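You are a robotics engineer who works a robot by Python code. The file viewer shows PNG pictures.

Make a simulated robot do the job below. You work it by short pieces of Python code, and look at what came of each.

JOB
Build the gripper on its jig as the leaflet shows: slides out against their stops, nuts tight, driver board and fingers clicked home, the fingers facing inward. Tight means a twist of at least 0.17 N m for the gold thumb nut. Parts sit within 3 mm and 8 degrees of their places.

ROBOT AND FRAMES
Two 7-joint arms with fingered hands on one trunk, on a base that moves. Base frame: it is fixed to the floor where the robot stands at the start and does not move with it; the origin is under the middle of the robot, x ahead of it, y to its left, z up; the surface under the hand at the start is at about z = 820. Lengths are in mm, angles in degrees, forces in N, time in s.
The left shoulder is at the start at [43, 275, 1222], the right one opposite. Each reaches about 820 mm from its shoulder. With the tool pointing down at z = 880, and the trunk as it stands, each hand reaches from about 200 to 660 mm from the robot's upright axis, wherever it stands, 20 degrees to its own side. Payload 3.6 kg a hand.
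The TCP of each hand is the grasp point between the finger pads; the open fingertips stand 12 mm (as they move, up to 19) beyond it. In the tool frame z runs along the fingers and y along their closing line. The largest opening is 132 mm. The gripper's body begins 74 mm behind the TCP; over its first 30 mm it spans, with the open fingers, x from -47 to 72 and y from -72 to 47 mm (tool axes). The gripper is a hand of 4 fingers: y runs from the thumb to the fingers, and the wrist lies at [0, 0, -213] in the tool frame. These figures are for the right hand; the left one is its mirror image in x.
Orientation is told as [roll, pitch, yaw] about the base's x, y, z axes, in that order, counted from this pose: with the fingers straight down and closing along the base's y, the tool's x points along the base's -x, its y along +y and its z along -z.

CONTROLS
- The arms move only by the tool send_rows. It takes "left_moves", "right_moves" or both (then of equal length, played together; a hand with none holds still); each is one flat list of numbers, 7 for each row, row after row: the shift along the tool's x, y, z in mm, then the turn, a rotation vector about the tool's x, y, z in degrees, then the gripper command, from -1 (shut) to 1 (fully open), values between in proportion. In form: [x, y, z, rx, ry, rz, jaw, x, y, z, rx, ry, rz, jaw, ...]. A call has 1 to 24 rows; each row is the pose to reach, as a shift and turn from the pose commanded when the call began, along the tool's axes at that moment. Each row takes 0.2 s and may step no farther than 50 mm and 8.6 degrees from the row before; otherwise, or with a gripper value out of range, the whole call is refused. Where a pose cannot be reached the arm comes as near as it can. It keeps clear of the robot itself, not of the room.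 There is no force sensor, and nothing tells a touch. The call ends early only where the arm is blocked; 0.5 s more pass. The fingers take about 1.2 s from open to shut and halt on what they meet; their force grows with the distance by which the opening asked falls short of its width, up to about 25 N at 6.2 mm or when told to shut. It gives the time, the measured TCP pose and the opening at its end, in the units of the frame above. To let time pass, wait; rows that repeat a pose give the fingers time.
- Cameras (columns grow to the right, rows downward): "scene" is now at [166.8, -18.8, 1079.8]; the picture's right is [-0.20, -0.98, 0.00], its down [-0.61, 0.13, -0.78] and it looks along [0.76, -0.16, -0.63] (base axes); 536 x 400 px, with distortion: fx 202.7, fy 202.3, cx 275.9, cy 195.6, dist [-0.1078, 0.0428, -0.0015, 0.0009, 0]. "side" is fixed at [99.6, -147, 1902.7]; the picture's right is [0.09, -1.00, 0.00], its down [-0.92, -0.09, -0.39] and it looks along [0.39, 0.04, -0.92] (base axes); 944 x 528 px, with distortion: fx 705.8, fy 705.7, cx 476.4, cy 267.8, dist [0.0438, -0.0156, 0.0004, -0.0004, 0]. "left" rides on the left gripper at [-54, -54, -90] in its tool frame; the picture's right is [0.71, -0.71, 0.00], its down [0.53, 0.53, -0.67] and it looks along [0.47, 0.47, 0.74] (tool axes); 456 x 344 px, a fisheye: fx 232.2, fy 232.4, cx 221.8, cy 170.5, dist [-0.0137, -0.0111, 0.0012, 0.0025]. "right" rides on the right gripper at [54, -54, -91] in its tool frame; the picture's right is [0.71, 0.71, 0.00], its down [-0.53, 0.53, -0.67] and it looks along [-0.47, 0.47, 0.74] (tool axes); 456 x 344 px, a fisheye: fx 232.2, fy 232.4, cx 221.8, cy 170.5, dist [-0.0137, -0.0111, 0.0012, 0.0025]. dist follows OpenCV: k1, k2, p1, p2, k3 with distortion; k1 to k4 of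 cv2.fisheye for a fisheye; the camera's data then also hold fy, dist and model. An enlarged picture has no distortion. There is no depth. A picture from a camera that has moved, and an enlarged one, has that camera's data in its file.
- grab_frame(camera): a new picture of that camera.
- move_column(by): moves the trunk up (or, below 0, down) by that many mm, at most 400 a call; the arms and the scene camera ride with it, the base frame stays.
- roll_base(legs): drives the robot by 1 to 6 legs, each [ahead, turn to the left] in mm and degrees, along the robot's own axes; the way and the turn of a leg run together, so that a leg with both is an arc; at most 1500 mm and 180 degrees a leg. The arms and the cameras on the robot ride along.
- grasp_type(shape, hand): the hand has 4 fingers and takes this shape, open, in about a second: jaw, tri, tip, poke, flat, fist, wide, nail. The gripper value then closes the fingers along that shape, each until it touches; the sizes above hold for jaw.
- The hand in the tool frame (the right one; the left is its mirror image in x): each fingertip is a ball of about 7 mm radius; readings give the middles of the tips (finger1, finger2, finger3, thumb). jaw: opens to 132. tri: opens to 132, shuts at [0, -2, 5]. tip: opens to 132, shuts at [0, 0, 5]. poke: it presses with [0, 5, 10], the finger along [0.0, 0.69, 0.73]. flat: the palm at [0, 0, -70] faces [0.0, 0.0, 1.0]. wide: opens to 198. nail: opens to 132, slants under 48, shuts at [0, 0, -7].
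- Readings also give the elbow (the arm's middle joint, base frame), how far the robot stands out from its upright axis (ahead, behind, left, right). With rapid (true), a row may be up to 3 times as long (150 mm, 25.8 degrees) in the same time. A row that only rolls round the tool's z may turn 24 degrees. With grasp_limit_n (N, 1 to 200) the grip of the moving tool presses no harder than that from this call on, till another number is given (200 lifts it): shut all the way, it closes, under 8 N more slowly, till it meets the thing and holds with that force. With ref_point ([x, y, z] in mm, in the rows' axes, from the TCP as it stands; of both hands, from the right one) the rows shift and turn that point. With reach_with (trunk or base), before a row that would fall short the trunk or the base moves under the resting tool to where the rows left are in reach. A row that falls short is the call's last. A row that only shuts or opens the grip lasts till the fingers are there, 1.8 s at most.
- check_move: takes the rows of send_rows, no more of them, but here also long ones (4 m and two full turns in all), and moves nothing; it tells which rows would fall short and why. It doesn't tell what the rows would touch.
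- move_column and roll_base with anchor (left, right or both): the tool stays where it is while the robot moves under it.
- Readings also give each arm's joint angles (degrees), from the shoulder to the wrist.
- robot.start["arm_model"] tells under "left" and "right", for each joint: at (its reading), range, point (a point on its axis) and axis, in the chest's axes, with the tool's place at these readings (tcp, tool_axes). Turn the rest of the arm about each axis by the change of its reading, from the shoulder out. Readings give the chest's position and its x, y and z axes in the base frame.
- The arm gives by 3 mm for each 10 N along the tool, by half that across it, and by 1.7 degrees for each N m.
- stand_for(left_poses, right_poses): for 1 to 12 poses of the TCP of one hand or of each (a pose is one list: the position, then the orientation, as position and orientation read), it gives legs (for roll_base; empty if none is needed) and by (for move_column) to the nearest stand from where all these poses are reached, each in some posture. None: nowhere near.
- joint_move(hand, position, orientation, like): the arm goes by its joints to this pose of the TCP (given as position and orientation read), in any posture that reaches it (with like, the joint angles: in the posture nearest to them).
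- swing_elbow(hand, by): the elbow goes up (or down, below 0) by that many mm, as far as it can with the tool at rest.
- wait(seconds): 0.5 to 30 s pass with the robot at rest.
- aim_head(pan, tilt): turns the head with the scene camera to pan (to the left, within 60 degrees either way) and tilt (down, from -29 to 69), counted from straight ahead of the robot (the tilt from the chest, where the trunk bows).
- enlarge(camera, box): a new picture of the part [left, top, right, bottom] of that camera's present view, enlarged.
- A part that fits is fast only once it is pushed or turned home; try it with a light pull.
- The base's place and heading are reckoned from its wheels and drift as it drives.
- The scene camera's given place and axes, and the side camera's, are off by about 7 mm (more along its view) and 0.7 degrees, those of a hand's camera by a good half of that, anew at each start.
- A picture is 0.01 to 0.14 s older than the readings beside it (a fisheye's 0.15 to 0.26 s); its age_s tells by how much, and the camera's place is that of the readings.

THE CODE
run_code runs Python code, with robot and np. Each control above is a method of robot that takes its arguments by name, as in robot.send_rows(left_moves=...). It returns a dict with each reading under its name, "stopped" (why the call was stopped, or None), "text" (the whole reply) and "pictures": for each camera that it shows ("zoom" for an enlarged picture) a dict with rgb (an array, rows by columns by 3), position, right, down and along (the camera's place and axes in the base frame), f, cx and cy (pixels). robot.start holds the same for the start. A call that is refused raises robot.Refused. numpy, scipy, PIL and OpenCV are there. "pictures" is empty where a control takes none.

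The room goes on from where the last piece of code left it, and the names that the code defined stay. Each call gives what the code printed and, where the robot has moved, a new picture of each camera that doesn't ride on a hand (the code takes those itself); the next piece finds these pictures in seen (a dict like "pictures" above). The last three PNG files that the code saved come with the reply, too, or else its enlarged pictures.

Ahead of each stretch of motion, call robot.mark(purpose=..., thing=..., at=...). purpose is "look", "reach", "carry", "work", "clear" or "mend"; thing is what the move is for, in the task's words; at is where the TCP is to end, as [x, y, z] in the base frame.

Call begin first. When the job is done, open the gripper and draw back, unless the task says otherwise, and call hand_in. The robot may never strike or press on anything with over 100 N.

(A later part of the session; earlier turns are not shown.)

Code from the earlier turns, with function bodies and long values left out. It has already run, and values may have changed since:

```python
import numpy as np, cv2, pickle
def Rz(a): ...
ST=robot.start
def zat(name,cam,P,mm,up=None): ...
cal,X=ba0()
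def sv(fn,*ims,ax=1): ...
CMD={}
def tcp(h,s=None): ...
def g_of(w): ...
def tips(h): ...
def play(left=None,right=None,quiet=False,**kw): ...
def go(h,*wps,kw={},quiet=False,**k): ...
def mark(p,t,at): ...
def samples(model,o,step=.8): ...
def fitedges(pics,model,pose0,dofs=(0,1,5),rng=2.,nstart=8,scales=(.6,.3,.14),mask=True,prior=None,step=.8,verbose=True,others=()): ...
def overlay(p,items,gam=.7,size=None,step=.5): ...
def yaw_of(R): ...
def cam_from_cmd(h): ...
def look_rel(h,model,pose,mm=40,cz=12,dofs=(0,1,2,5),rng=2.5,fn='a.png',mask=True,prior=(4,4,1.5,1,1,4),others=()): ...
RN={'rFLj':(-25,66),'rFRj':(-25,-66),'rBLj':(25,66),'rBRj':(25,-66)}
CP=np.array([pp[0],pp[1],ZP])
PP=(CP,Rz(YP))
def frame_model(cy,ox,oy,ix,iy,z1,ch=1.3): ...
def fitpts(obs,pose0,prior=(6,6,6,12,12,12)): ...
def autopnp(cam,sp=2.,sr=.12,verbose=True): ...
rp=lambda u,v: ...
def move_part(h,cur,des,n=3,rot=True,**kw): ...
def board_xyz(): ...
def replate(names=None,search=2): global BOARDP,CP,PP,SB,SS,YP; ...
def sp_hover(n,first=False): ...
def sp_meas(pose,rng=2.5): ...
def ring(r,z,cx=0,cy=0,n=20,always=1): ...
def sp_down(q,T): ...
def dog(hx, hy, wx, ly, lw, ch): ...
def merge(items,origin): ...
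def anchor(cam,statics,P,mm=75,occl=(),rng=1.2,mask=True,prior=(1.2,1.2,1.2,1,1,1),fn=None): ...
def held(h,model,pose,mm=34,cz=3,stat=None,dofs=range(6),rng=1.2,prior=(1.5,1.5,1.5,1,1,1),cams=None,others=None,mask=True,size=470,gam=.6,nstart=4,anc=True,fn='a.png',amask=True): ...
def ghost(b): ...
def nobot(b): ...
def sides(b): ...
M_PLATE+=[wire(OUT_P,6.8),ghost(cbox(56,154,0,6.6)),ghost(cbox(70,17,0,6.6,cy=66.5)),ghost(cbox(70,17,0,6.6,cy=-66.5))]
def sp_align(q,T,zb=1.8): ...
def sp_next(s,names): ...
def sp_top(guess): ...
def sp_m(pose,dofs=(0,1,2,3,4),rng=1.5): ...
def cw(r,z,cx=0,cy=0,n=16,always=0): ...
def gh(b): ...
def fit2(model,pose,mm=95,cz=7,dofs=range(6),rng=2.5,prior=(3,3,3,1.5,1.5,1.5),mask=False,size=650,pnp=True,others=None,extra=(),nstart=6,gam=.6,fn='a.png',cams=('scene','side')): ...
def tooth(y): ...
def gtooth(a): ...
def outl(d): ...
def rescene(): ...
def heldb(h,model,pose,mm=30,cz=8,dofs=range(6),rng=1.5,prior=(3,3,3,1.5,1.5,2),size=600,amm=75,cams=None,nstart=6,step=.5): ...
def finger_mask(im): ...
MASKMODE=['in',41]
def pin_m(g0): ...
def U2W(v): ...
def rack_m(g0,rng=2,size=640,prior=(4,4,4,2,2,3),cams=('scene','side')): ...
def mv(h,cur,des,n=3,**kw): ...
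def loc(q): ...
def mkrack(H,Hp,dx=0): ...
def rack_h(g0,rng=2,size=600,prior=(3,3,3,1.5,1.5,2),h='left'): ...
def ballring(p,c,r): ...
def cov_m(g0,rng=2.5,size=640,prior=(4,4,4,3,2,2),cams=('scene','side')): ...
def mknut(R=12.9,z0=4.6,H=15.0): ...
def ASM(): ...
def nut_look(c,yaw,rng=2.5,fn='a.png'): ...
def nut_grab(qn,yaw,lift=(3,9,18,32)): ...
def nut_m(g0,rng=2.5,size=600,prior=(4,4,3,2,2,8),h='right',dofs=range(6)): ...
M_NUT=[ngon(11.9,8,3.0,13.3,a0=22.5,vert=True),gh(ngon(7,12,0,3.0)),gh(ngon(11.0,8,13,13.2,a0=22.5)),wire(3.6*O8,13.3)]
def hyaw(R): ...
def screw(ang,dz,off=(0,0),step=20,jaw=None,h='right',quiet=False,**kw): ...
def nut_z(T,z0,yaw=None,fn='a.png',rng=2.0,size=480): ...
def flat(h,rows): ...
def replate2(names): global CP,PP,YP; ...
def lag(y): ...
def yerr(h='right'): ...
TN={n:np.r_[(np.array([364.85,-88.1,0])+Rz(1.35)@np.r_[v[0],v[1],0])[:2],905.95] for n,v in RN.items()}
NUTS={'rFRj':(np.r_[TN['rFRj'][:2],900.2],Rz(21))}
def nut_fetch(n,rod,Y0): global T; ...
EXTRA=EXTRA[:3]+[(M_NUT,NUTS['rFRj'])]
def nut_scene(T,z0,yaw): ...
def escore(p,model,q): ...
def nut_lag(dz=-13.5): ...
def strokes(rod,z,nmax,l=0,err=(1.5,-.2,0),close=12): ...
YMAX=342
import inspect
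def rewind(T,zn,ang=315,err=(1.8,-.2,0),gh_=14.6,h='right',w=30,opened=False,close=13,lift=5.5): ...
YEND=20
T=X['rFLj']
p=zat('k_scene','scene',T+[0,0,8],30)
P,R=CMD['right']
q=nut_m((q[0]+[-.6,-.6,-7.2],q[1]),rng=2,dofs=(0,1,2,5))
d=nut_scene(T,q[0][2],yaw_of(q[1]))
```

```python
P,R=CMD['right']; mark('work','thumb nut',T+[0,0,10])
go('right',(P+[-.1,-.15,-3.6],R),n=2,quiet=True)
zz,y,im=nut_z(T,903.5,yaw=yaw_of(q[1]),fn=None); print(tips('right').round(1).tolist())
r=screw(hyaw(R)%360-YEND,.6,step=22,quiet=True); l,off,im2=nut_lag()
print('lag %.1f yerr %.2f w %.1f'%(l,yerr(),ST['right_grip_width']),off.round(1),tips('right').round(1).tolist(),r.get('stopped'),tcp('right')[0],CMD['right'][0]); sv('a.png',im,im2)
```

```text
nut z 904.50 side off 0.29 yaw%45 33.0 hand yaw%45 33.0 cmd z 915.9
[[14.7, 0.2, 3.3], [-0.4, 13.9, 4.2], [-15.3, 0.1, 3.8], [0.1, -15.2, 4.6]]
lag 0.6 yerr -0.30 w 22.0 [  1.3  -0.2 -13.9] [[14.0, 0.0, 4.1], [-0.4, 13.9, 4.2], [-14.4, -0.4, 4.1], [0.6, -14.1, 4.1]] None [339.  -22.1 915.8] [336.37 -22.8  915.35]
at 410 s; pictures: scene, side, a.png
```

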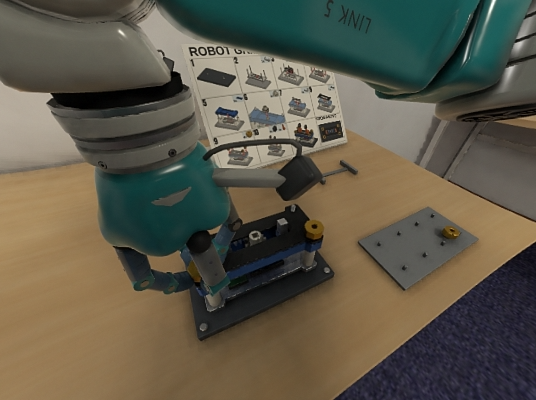

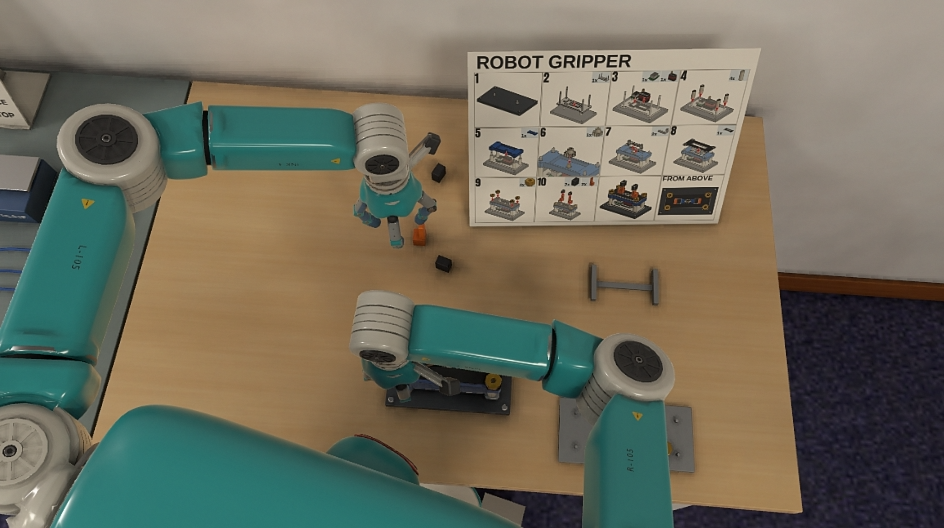

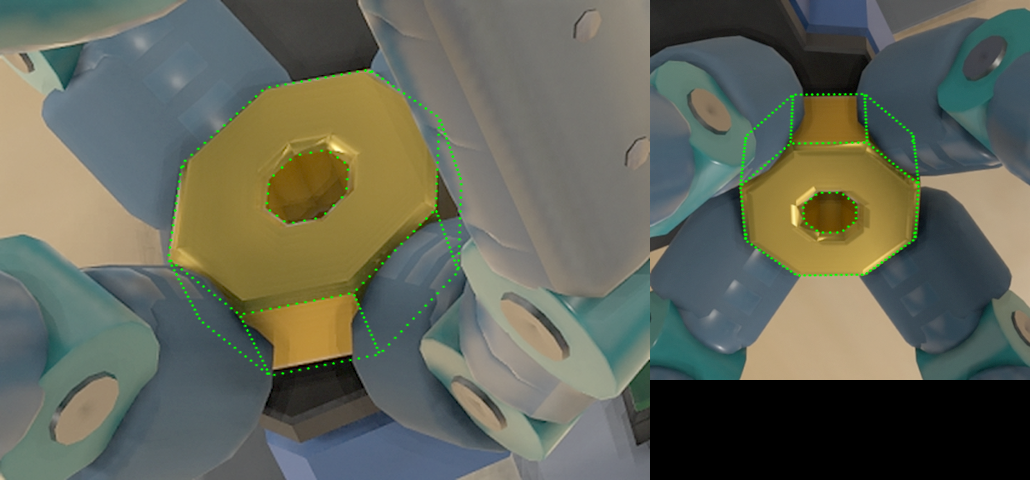

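```python
ERR=(1.9,.1,0)
z,l=strokes('rFLj',903.4,1,l=l,err=ERR)
zz,y,im=nut_z(T,z,fn='b.png')
```

```text
t 420 lag 0.2 yerr -0.00 w 18.5 18.7 off [(0.1, 0.0), (0.4, 0.0)] [  0.5  -0.6 -12.9]
nut z 903.70 side off 0.03 yaw%45 24.1 hand yaw%45 20.0 cmd z 916.1
at 419 s; pictures: scene, side, a.png, b.png
```

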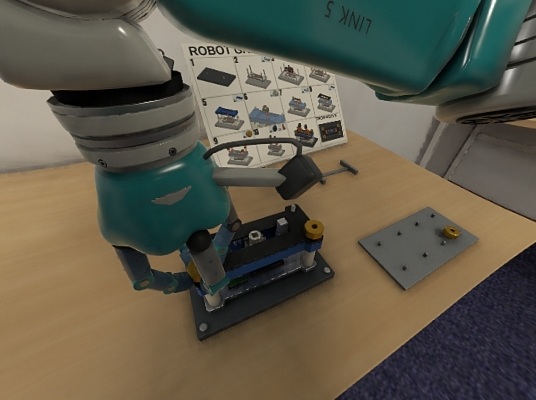

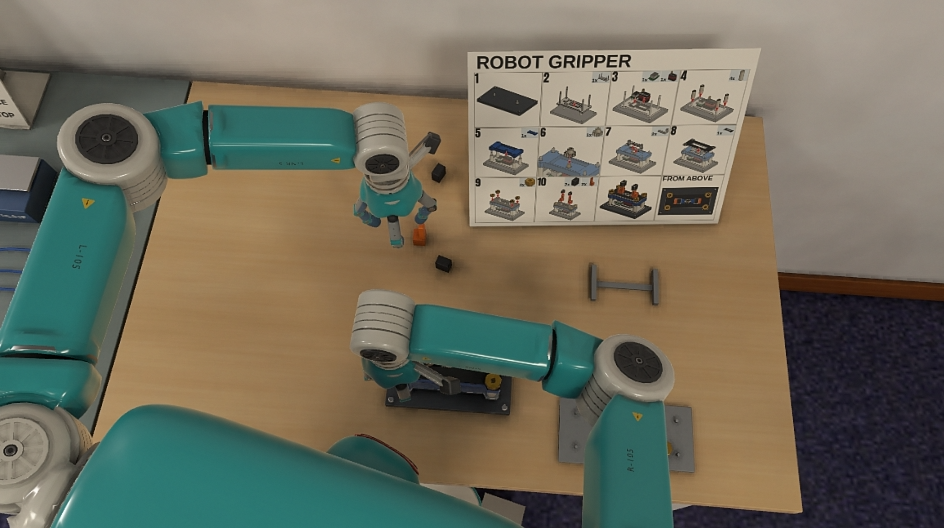

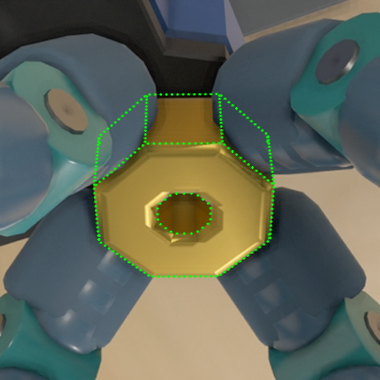

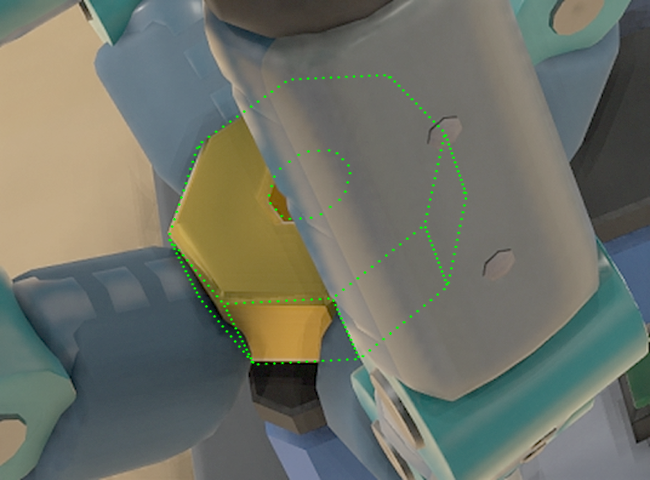

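```python
z,l=strokes('rFLj',902.8,3,l=l,err=ERR)
zz,y,im=nut_z(T,z,fn='b.png'); print(z)
```

```text
t 429 lag 1.0 yerr -0.20 w 17.9 18.4 off [(0.5, 0.2), (0.5, -0.1)] [  1.1  -0.1 -14.3]
  t 439 lag 1.0 yerr -0.20 w 20.0 20.0 off [(0.8, 0.0), (0.6, 0.0)] [  0.8  -0.1 -14.2]
  t 448 lag 0.0 yerr -0.00 w 19.2 19.8 off [(0.5, -0.8), (0.5, -0.8)] [ -0.3  -1.1 -13.2]
nut z 900.01 side off 0.73 yaw%45 22.7 hand yaw%45 20.0 cmd z 914.0
900.55
at 448 s; pictures: scene, side, a.png, b.png
```

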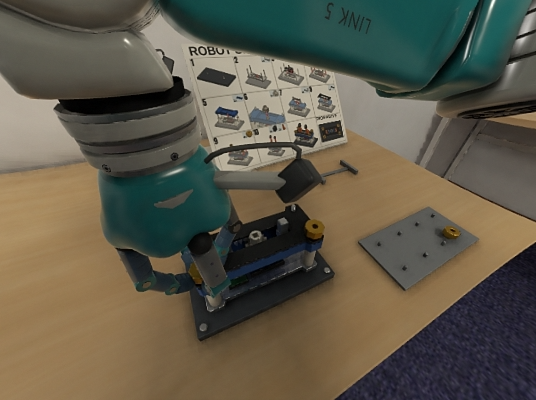

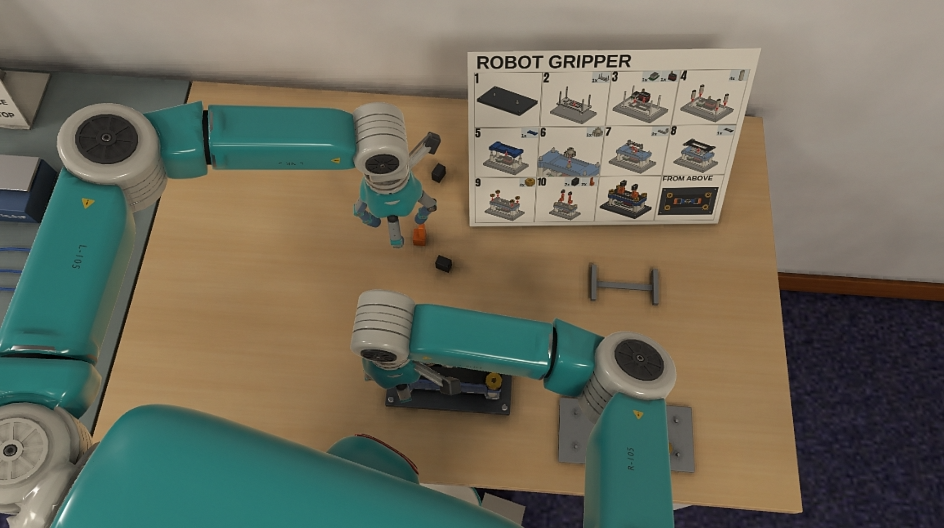

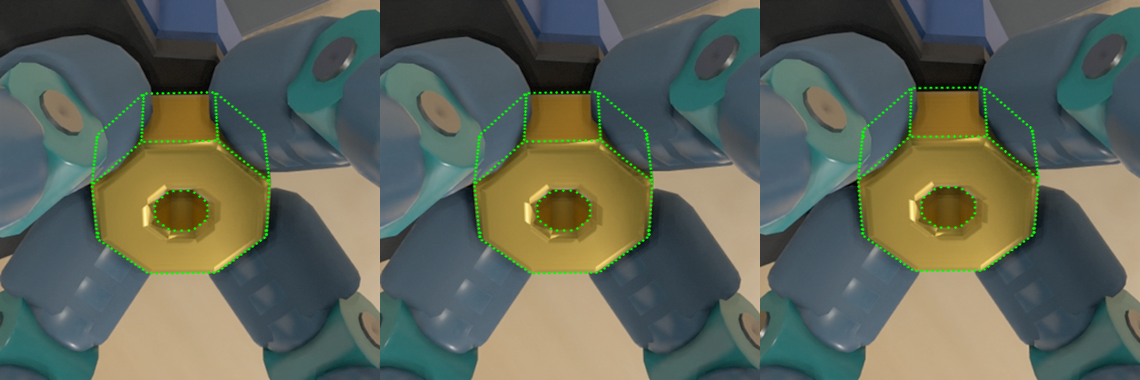

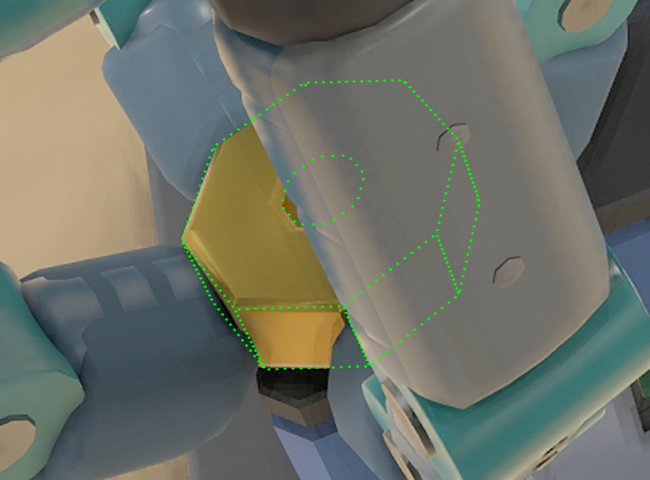

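```python
def tighten(rod,z,l,err,first=60,seg=30,after=2):
    T=TN[rod]; mark('work','thumb nut',np.r_[T[:2],z+13]); y0=hyaw(CMD['right'][1])%360; a=315+l
    while y0+a>YMAX: a-=45
    rewind(T,z,ang=a,err=err,close=0,gh_=13.3); print('grip',ST['right_grip_width'],'yerr %.2f'%yerr()); ims=[]; hit=0; a=first
    while hyaw(CMD['right'][1])%360-a>=YEND-5:
        r=screw(a,0 if hit else a/600,step=18,jaw=-1,quiet=True); l,off,im=nut_lag(); ims.append(im)
        print('yaw %.0f lag %.1f yerr %.2f w %.1f'%(hyaw(CMD['right'][1])%360,l,yerr(),ST['right_grip_width']),off.round(1),tips('right').round(1).tolist(),r.get('stopped'))
        if abs(l)>7 or hit: hit+=1
        if hit>after or yerr()>.8 or r.get('stopped'): break
        a=22 if hit else seg
    sv('a.png',*ims[-4:]); return l
l=tighten('rFLj',900.5,l,(1.8,.3,0),first=50,seg=40)
```

```text
grip 18.6 yerr -0.04
yaw 285 lag 2.3 yerr 0.06 w 18.5 [  0.4  -0.9 -13.8] [[12.1, 0.2, 5.0], [0.3, 12.8, 2.7], [-13.5, 0.0, 2.8], [0.2, -12.3, 4.7]] None
yaw 245 lag 1.9 yerr 0.36 w 18.5 [  0.6  -1.7 -14.1] [[12.1, 0.2, 5.0], [0.3, 12.8, 2.7], [-13.5, 0.0, 2.8], [-0.2, -12.7, 4.0]] None
yaw 205 lag 12.2 yerr 0.26 w 18.5 [ -0.4  -0.3 -13.9] [[12.1, 0.2, 5.0], [0.3, 12.8, 2.7], [-13.5, 0.0, 2.8], [-0.3, -12.5, 3.7]] None
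yaw 183 lag 13.0 yerr 0.26 w 18.5 [ -1.1  -1.4 -14.9] [[12.1, 0.2, 5.0], [0.3, 12.8, 2.7], [-13.5, 0.0, 2.8], [-0.3, -12.5, 3.7]] None
yaw 161 lag 8.4 yerr 0.76 w 18.5 [ -2.5  -2.2 -17.2] [[12.1, 0.2, 5.0], [0.3, 12.8, 2.7], [-13.5, 0.0, 2.8], [-0.3, -12.5, 3.7]] None
at 459 s; pictures: scene, side, a.png
```

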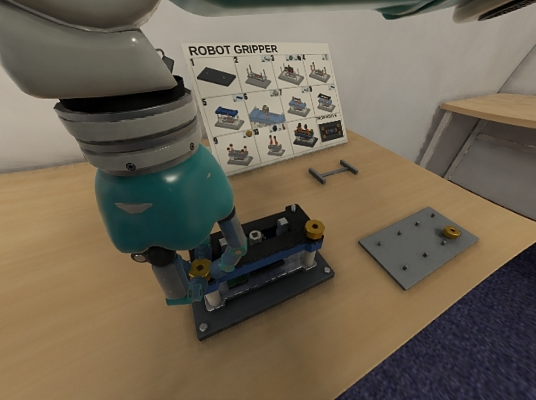

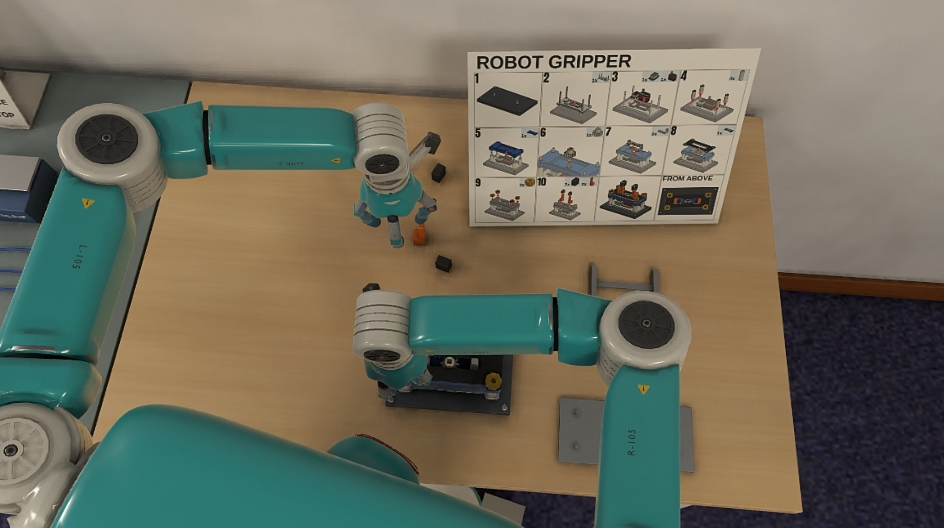

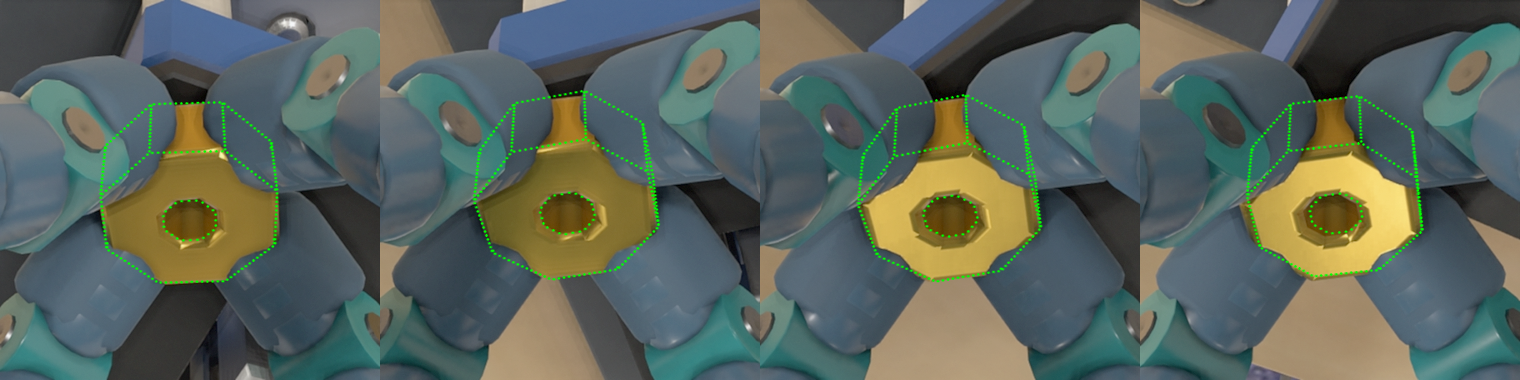

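```python
r=screw(22,0,step=18,jaw=-1,quiet=True); l,off,im=nut_lag()
print('yaw %.0f lag %.1f yerr %.2f w %.1f'%(hyaw(CMD['right'][1])%360,l,yerr(),ST['right_grip_width']),off.round(1),tips('right').round(1).tolist(),r.get('stopped'))
zz,y,im2=nut_z(T,900.3,fn=None); sv('a.png',im,im2)
```

```text
yaw 139 lag 16.7 yerr 0.96 w 18.9 [  1.1  -0.4 -13.6] [[13.1, -0.1, 3.8], [0.3, 12.8, 2.7], [-13.5, 0.0, 2.8], [-0.2, -13.2, 3.8]] None
nut z 900.81 side off 0.39 yaw%45 20.7 hand yaw%45 4.0 cmd z 913.6
at 460 s; pictures: scene, side, a.png
```

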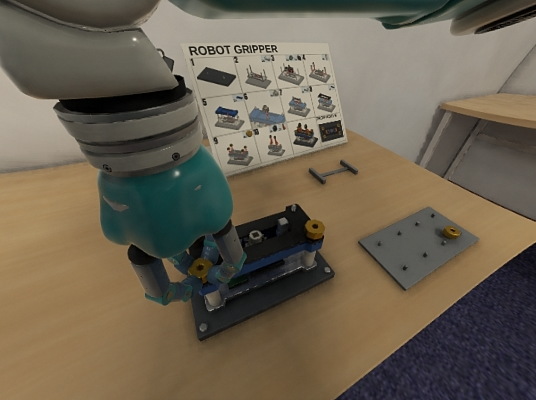

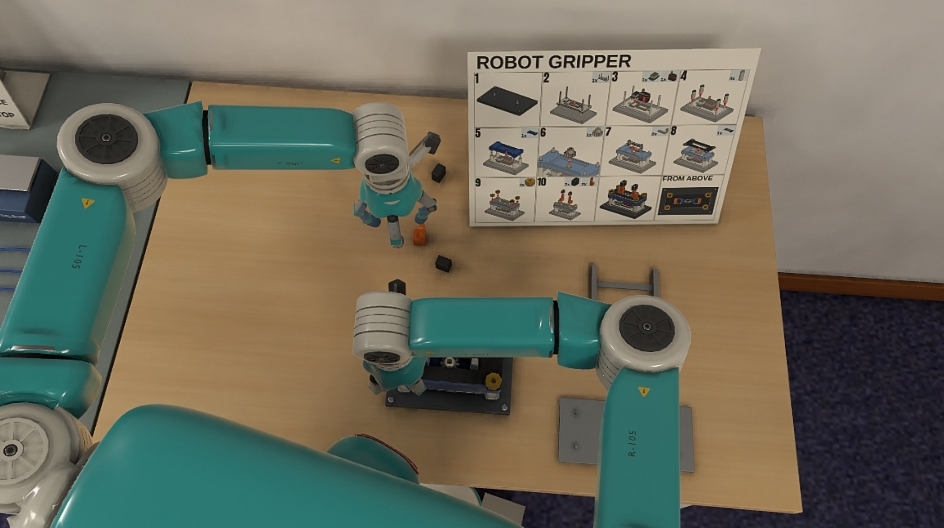

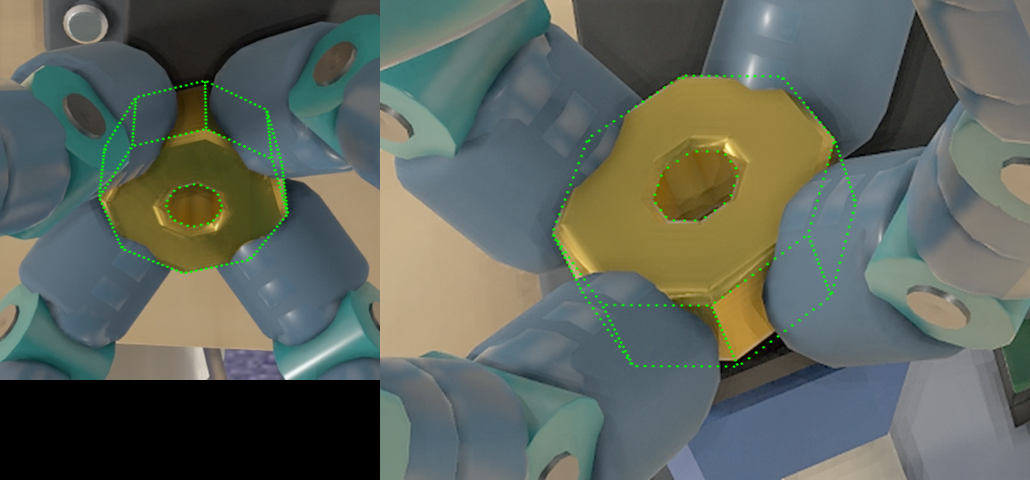

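```python
NUTS['rFLj']=(np.r_[TN['rFLj'][:2],900.2],Rz(20.7)); EXTRA.append((M_NUT,NUTS['rFLj'])); FREE=['rBRj']
src=inspect.getsource(nut_fetch).replace("(P,R,g_of(30))]","(P,R,g_of(27))]").replace("(P+[0,0,32],DN(y0+8),g_of(32))","(P+[0,0,32],DN(y0+4),g_of(28))")
exec(src)
q=nut_fetch('n4','rBRj',196)
print(q, CMD['right'][0], tcp('right')[0])
```

```text
edgefit [ 282.4  -413.3   826.79] rpy [ 0.    0.   14.03] moved [-1.12 -0.35  0.15  0.    0.    0.74] [np.float64(3.26)] [199]
[[14.4, -0.9, 4.1], [0.3, 14.9, 3.9], [-16.4, 0.1, 4.2], [0.1, -15.1, 4.0]] 20.1
edgefit [ 281.92 -412.42  860.86] rpy [-0.25 -3.16 14.  ] moved [-0.48  0.88  2.06  0.52 -3.13 -0.04] [np.float64(3.53)] [104]
in hand [ -0.48   0.88 -12.74] 20.1
right t=471.0 P [ 389.8 -154.   926. ] o [   0.     0.1 -164.2] meas-cmd [ 0.77 -0.46 -0.75] [ 0.03 -0.1  -0.2 ] w 20.1 q [  77   36  -79  112 -101   84  -28]
pnp scene dp [-0.09  0.04  0.09 -0.    0.    0.  ] +- [0.24 0.25 0.29] used {'jFL': 0.1, 'jFR': 0.1}
pnp right dp [-0.19  0.57 -3.14  0.   -0.02 -0.01] +- [0.39 0.5  0.31] used {'jFL': 0.1, 'jFR': 0.1}
   true tcp [ 389.97 -154.82  920.66] -cmd [ 0.94 -1.29 -6.09]
anchor right shift [-0.7   0.64  4.07] ('true-cmd', array([ 0.23, -0.65, -2.01]))
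edgefit [ 387.97 -154.27  914.45] rpy [ 0.    0.   61.46] moved [-1.24 -0.42  2.25  0.    0.    0.49] [np.float64(3.98), np.float64(2.4)] [207, 172]
offset [-2.48 -0.88  8.5 ]
(array([ 387.97, -154.27,  914.45]), array([[ 0.48, -0.88,  0.  ],
       [ 0.88,  0.48,  0.  ],
       [ 0.  ,  0.  ,  1.  ]])) [ 389.03 -153.54  926.75] [ 389.8 -154.   926. ]
at 471 s; pictures: scene, side, c.png, b.png, a.png
```

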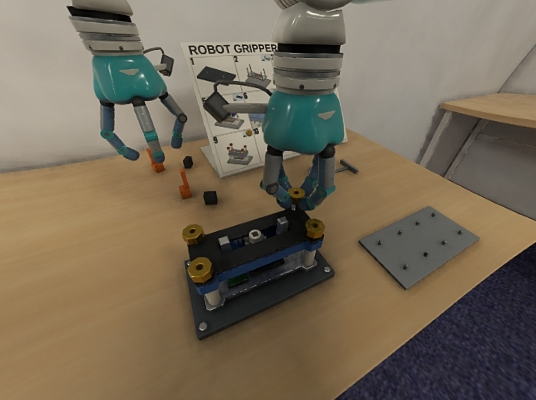

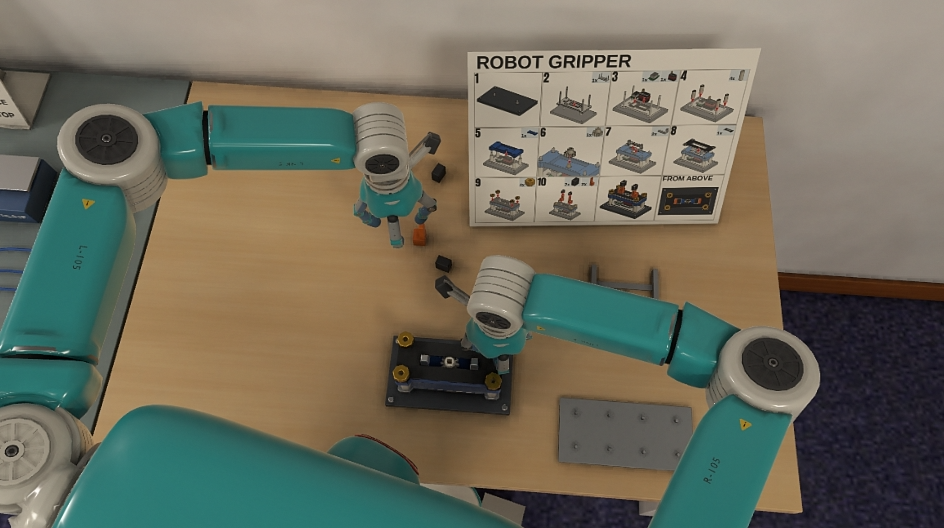

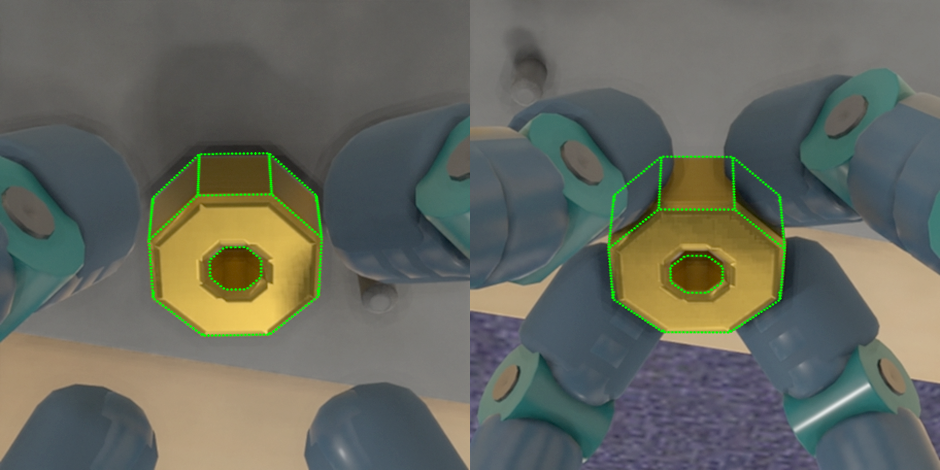

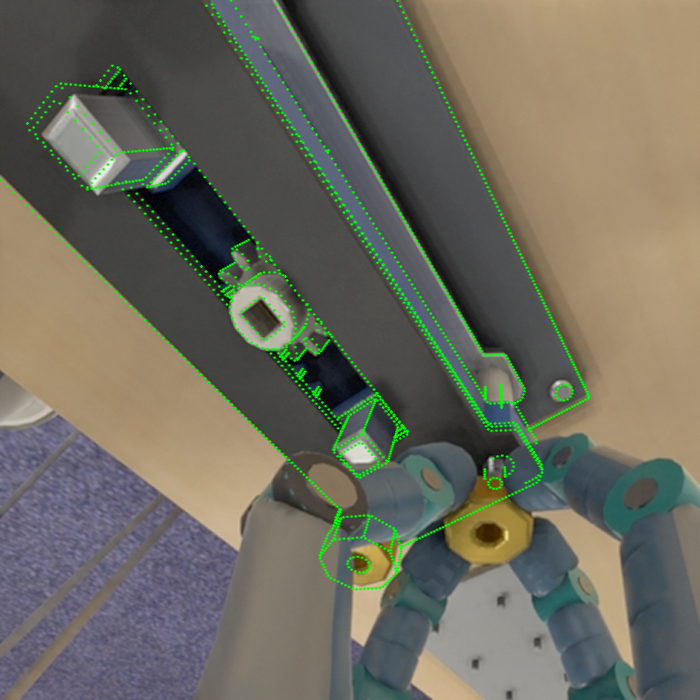

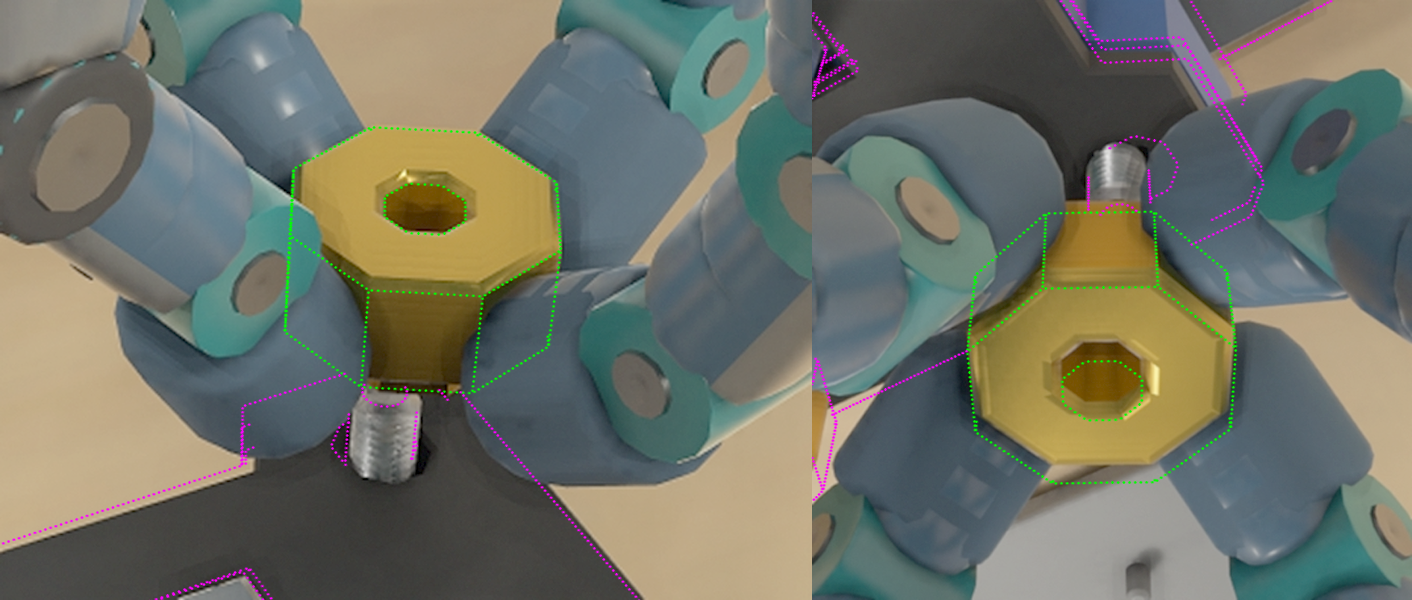

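```python
replate2(['rBRj']); T=X['rBRj']; print(T,TN['rBRj'])
d=nut_scene(T,913.0,yaw_of(q[1])); print(d)
P,R=CMD['right']; mark('carry','thumb nut',T+[0,0,11])
dl=-d*.9+np.array([.87,-.48,0])*1.2
go('right',(P+dl+[0,0,-5.6],R),n=3,quiet=True)
def hand_lat(rod):
    MASKMODE[:]=['all',0]; cam_from_cmd('right'); P,R=CMD['right']; c=P+[0,0,-13.5]; p=zat('rel_right','right',c+[0,0,2],20); return p
p=hand_lat('rBRj'); d=nut_scene(T,907,yaw_of(q[1])); zz,y,im=nut_z(T,907,yaw=yaw_of(q[1]),fn=None,size=600); print(d,CMD['right'][0],tcp('right')[0])
sv('a.png',im,overlay(p,[],size=600,gam=.7))
```

```text
plate [364.94 -86.63   1.73] res [3.13 0.2 ]
[ 391.92 -151.84  905.95] [ 391.4  -153.49  905.95]
side offset -4.017528299935885 along [0.51 0.86]
[-2.06 -3.45 -0.  ]
side offset 0.25195580418370556 along [0.51 0.86]
nut z 908.63 side off 0.24 yaw%45 16.3 hand yaw%45 16.0 cmd z 921.1
[0.13 0.22 0.  ] [ 391.93 -151.01  921.15] [ 393.5 -152.   919.4]
at 472 s; pictures: scene, side, a.png
```

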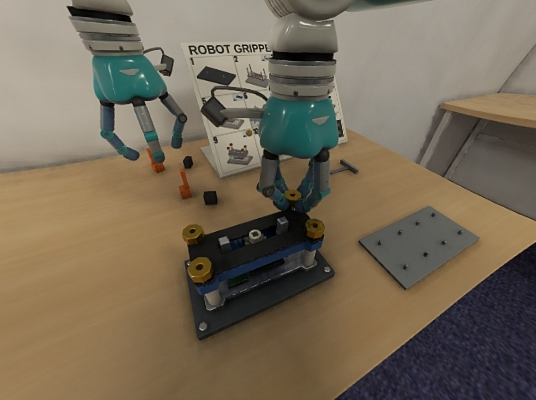

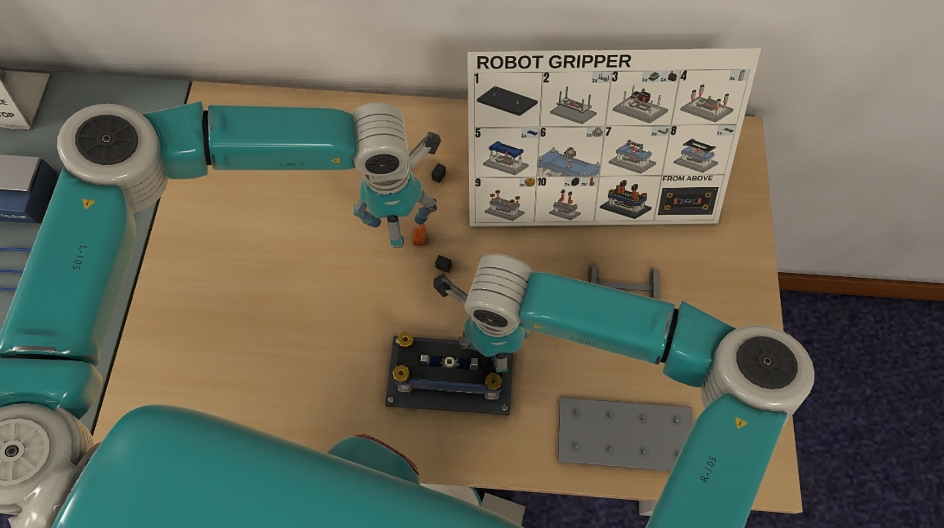

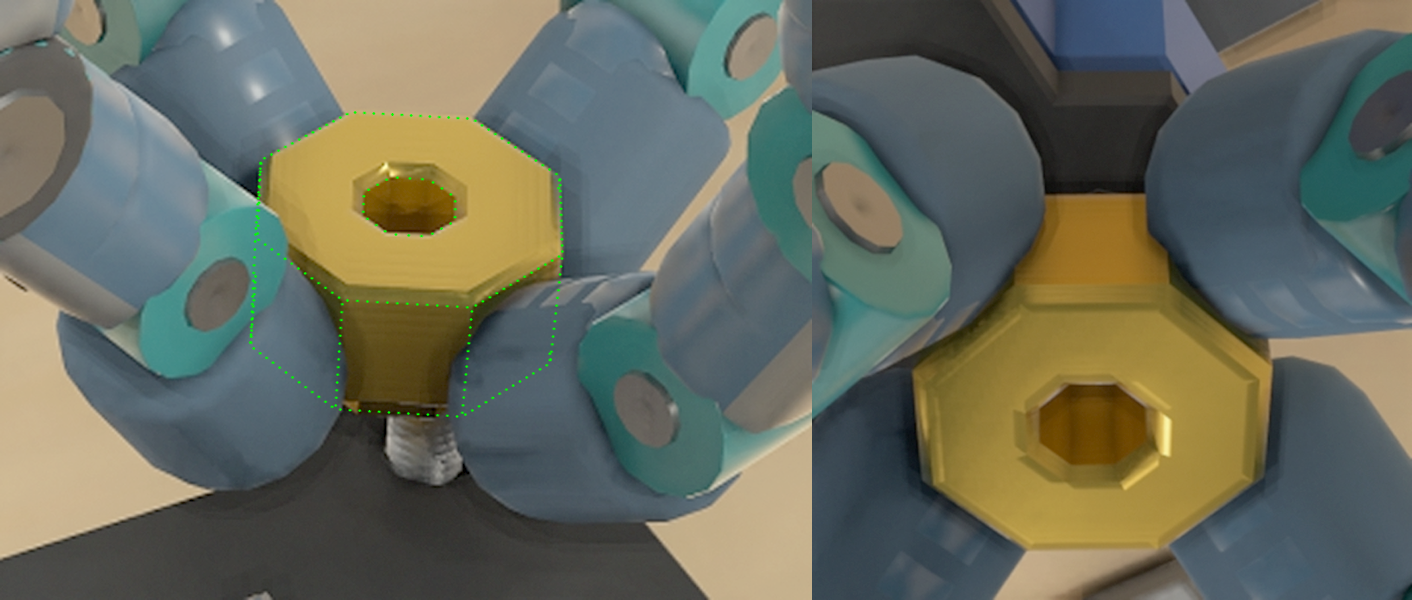

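```python
CP=np.array([364.7,-87.95,CP[2]]); YP=1.25; PP=(CP,Rz(YP))
for n,v in RN.items(): X[n]=CP+Rz(YP)@np.array([v[0],v[1],73.3])
T=X['rBRj']; print(T)
cam_from_cmd('right'); P,R=CMD['right']; p=zat('rel_right','right',P+[0,0,-19],14)
p2=zat('k_scene','scene',T+[0,0,-1],14)
sv('a.png',overlay(p,[],size=700,gam=.45),overlay(p2,[(M_PLATE,PP)],size=700,gam=.5))
```

```text
[ 391.13 -153.39  905.95]
at 472 s; pictures: a.png
```

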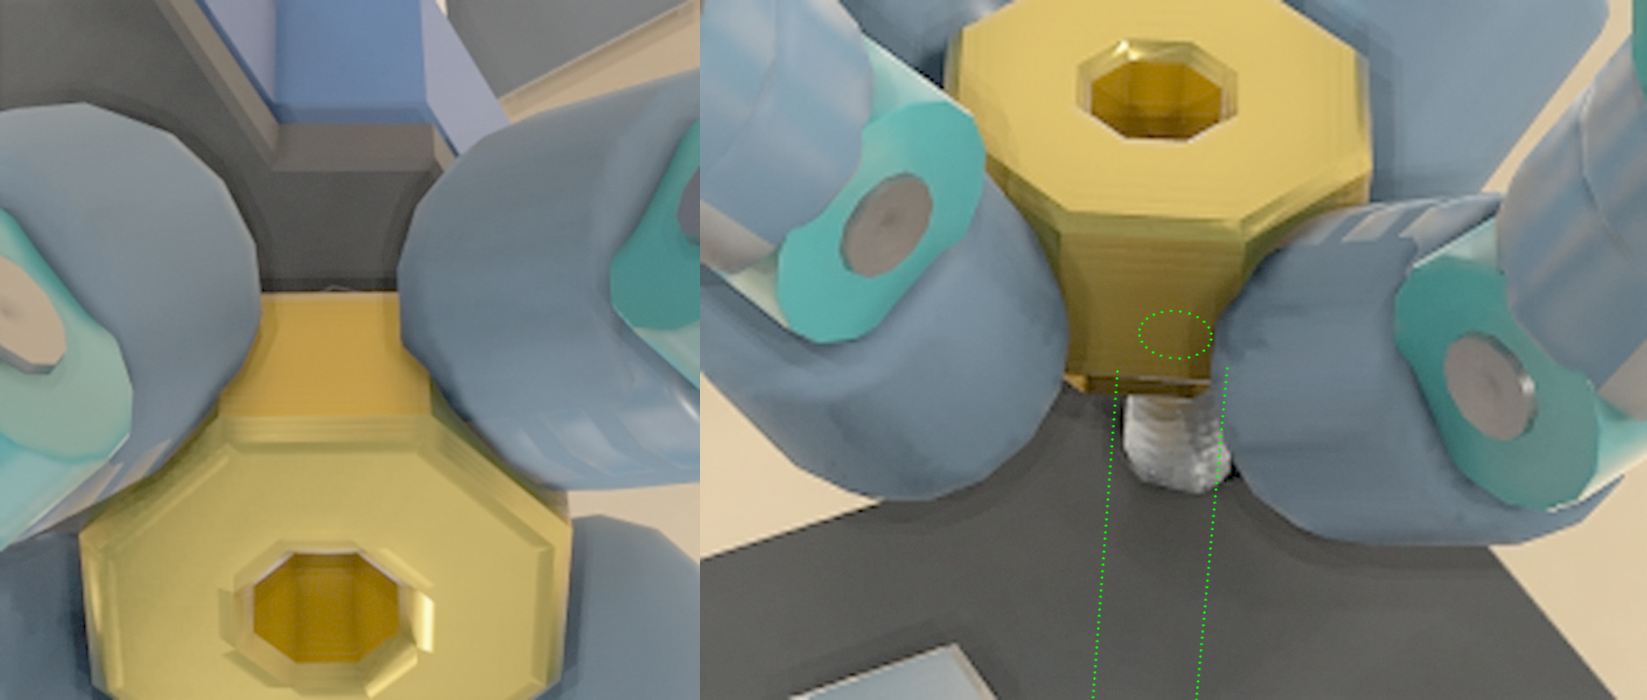

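```python
P,R=CMD['right']
go('right',(P-1.9*np.array([.51,.86,0])+[0,0,-1.0],R),n=2,quiet=True)
T=X['rBRj']-.4*np.array([.51,.86,0])
d=nut_scene(T,906.5,yaw_of(q[1])); zz,y,im=nut_z(T,906.5,yaw=yaw_of(q[1]),fn=None,size=600); print(d,CMD['right'][0],tcp('right')[0])
cam_from_cmd('right'); P,R=CMD['right']; p=zat('rel_right','right',P+[0,0,-19],14)
p2=zat('k_scene','scene',T+[0,0,-1],14)
sv('a.png',overlay(p,[],size=700,gam=.45),overlay(p2,[(M_PLATE,PP)],size=700,gam=.5))
```

```text
side offset 1.1129796657803543 along [0.52 0.85]
nut z 908.01 side off 1.13 yaw%45 16.4 hand yaw%45 16.0 cmd z 920.1
[0.58 0.95 0.  ] [ 390.96 -152.64  920.15] [ 393.  -152.1  920. ]
at 473 s; pictures: scene, side, a.png
```

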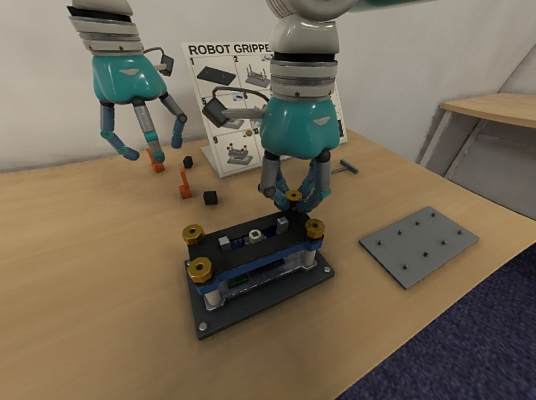

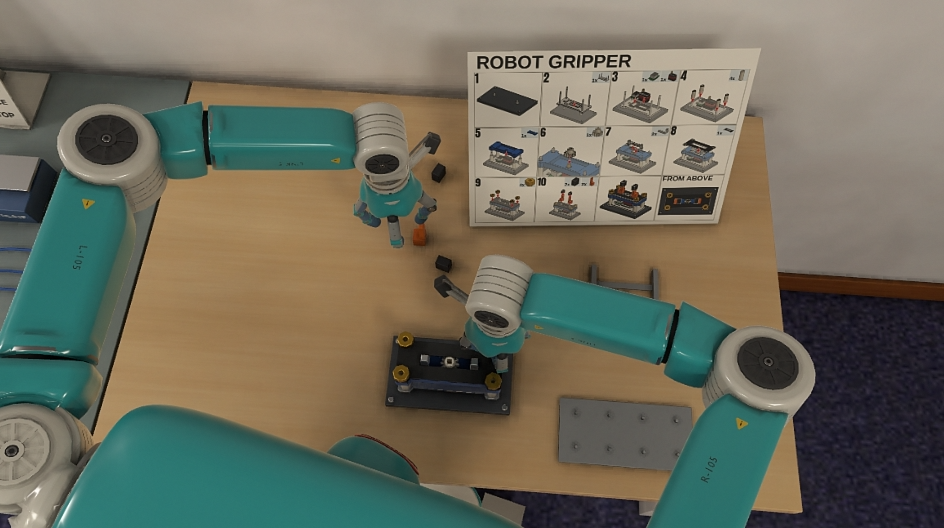

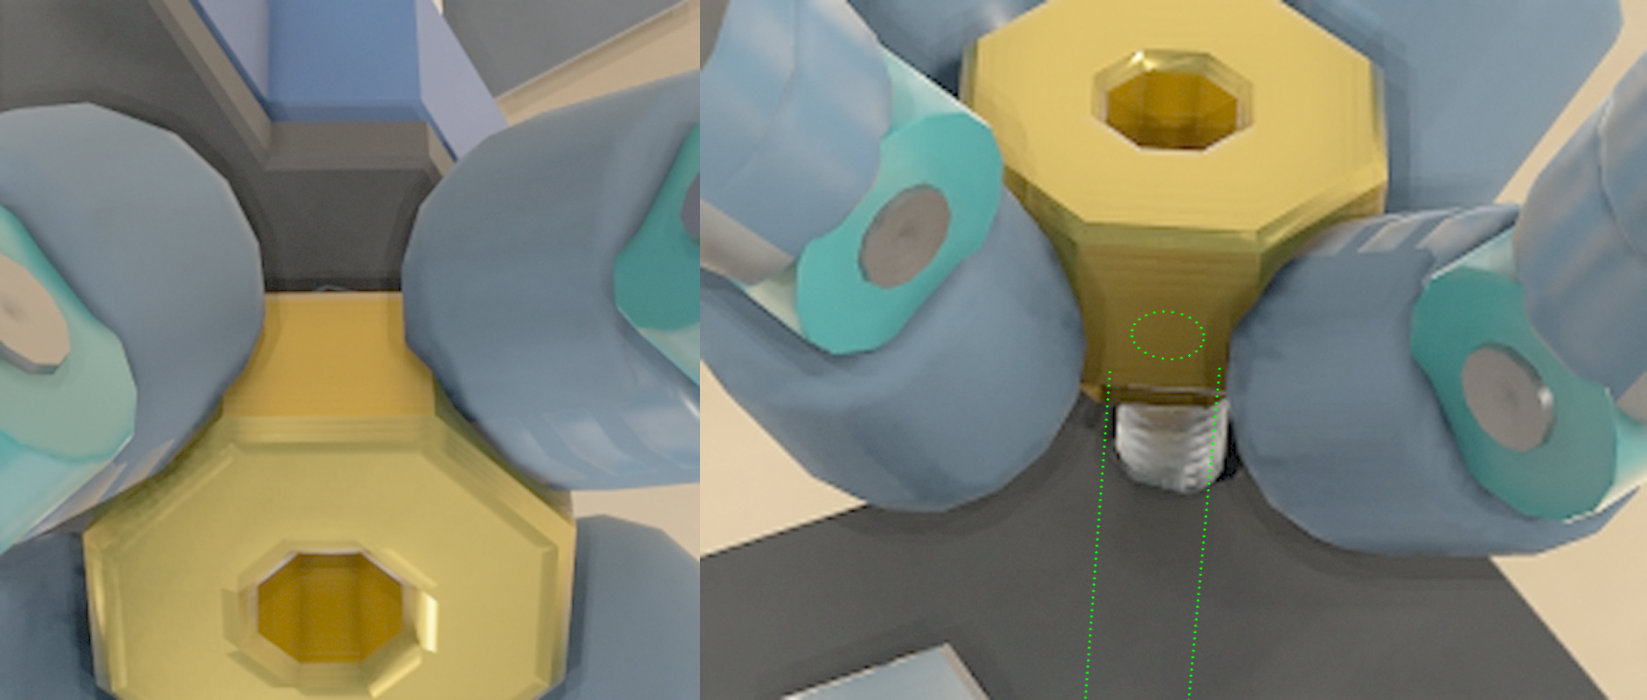

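```python
P,R=CMD['right']; mark('work','thumb nut',T+[0,0,10])
go('right',(P-.7*np.array([.51,.86,0])+[-.1,.05,-4.8],R),n=3,quiet=True)
zz,y,im=nut_z(T,903.8,yaw=yaw_of(q[1]),fn=None,size=700); print(tips('right').round(1).tolist(),ST['right_grip_width'],CMD['right'][0],tcp('right')[0])
p2=zat('k_scene','scene',T+[0,0,-1],14)
sv('a.png',im,overlay(p2,[(M_PLATE,PP)],size=700,gam=.5))
```

```text
nut z 903.79 side off 0.05 yaw%45 16.6 hand yaw%45 16.0 cmd z 915.3
[[14.4, -0.9, 4.1], [0.3, 14.9, 3.9], [-16.4, 0.1, 4.2], [0.1, -15.1, 4.0]] 20.1 [ 390.5  -153.2   915.35] [ 391.9 -153.6  916.1]
at 474 s; pictures: scene, side, a.png
```

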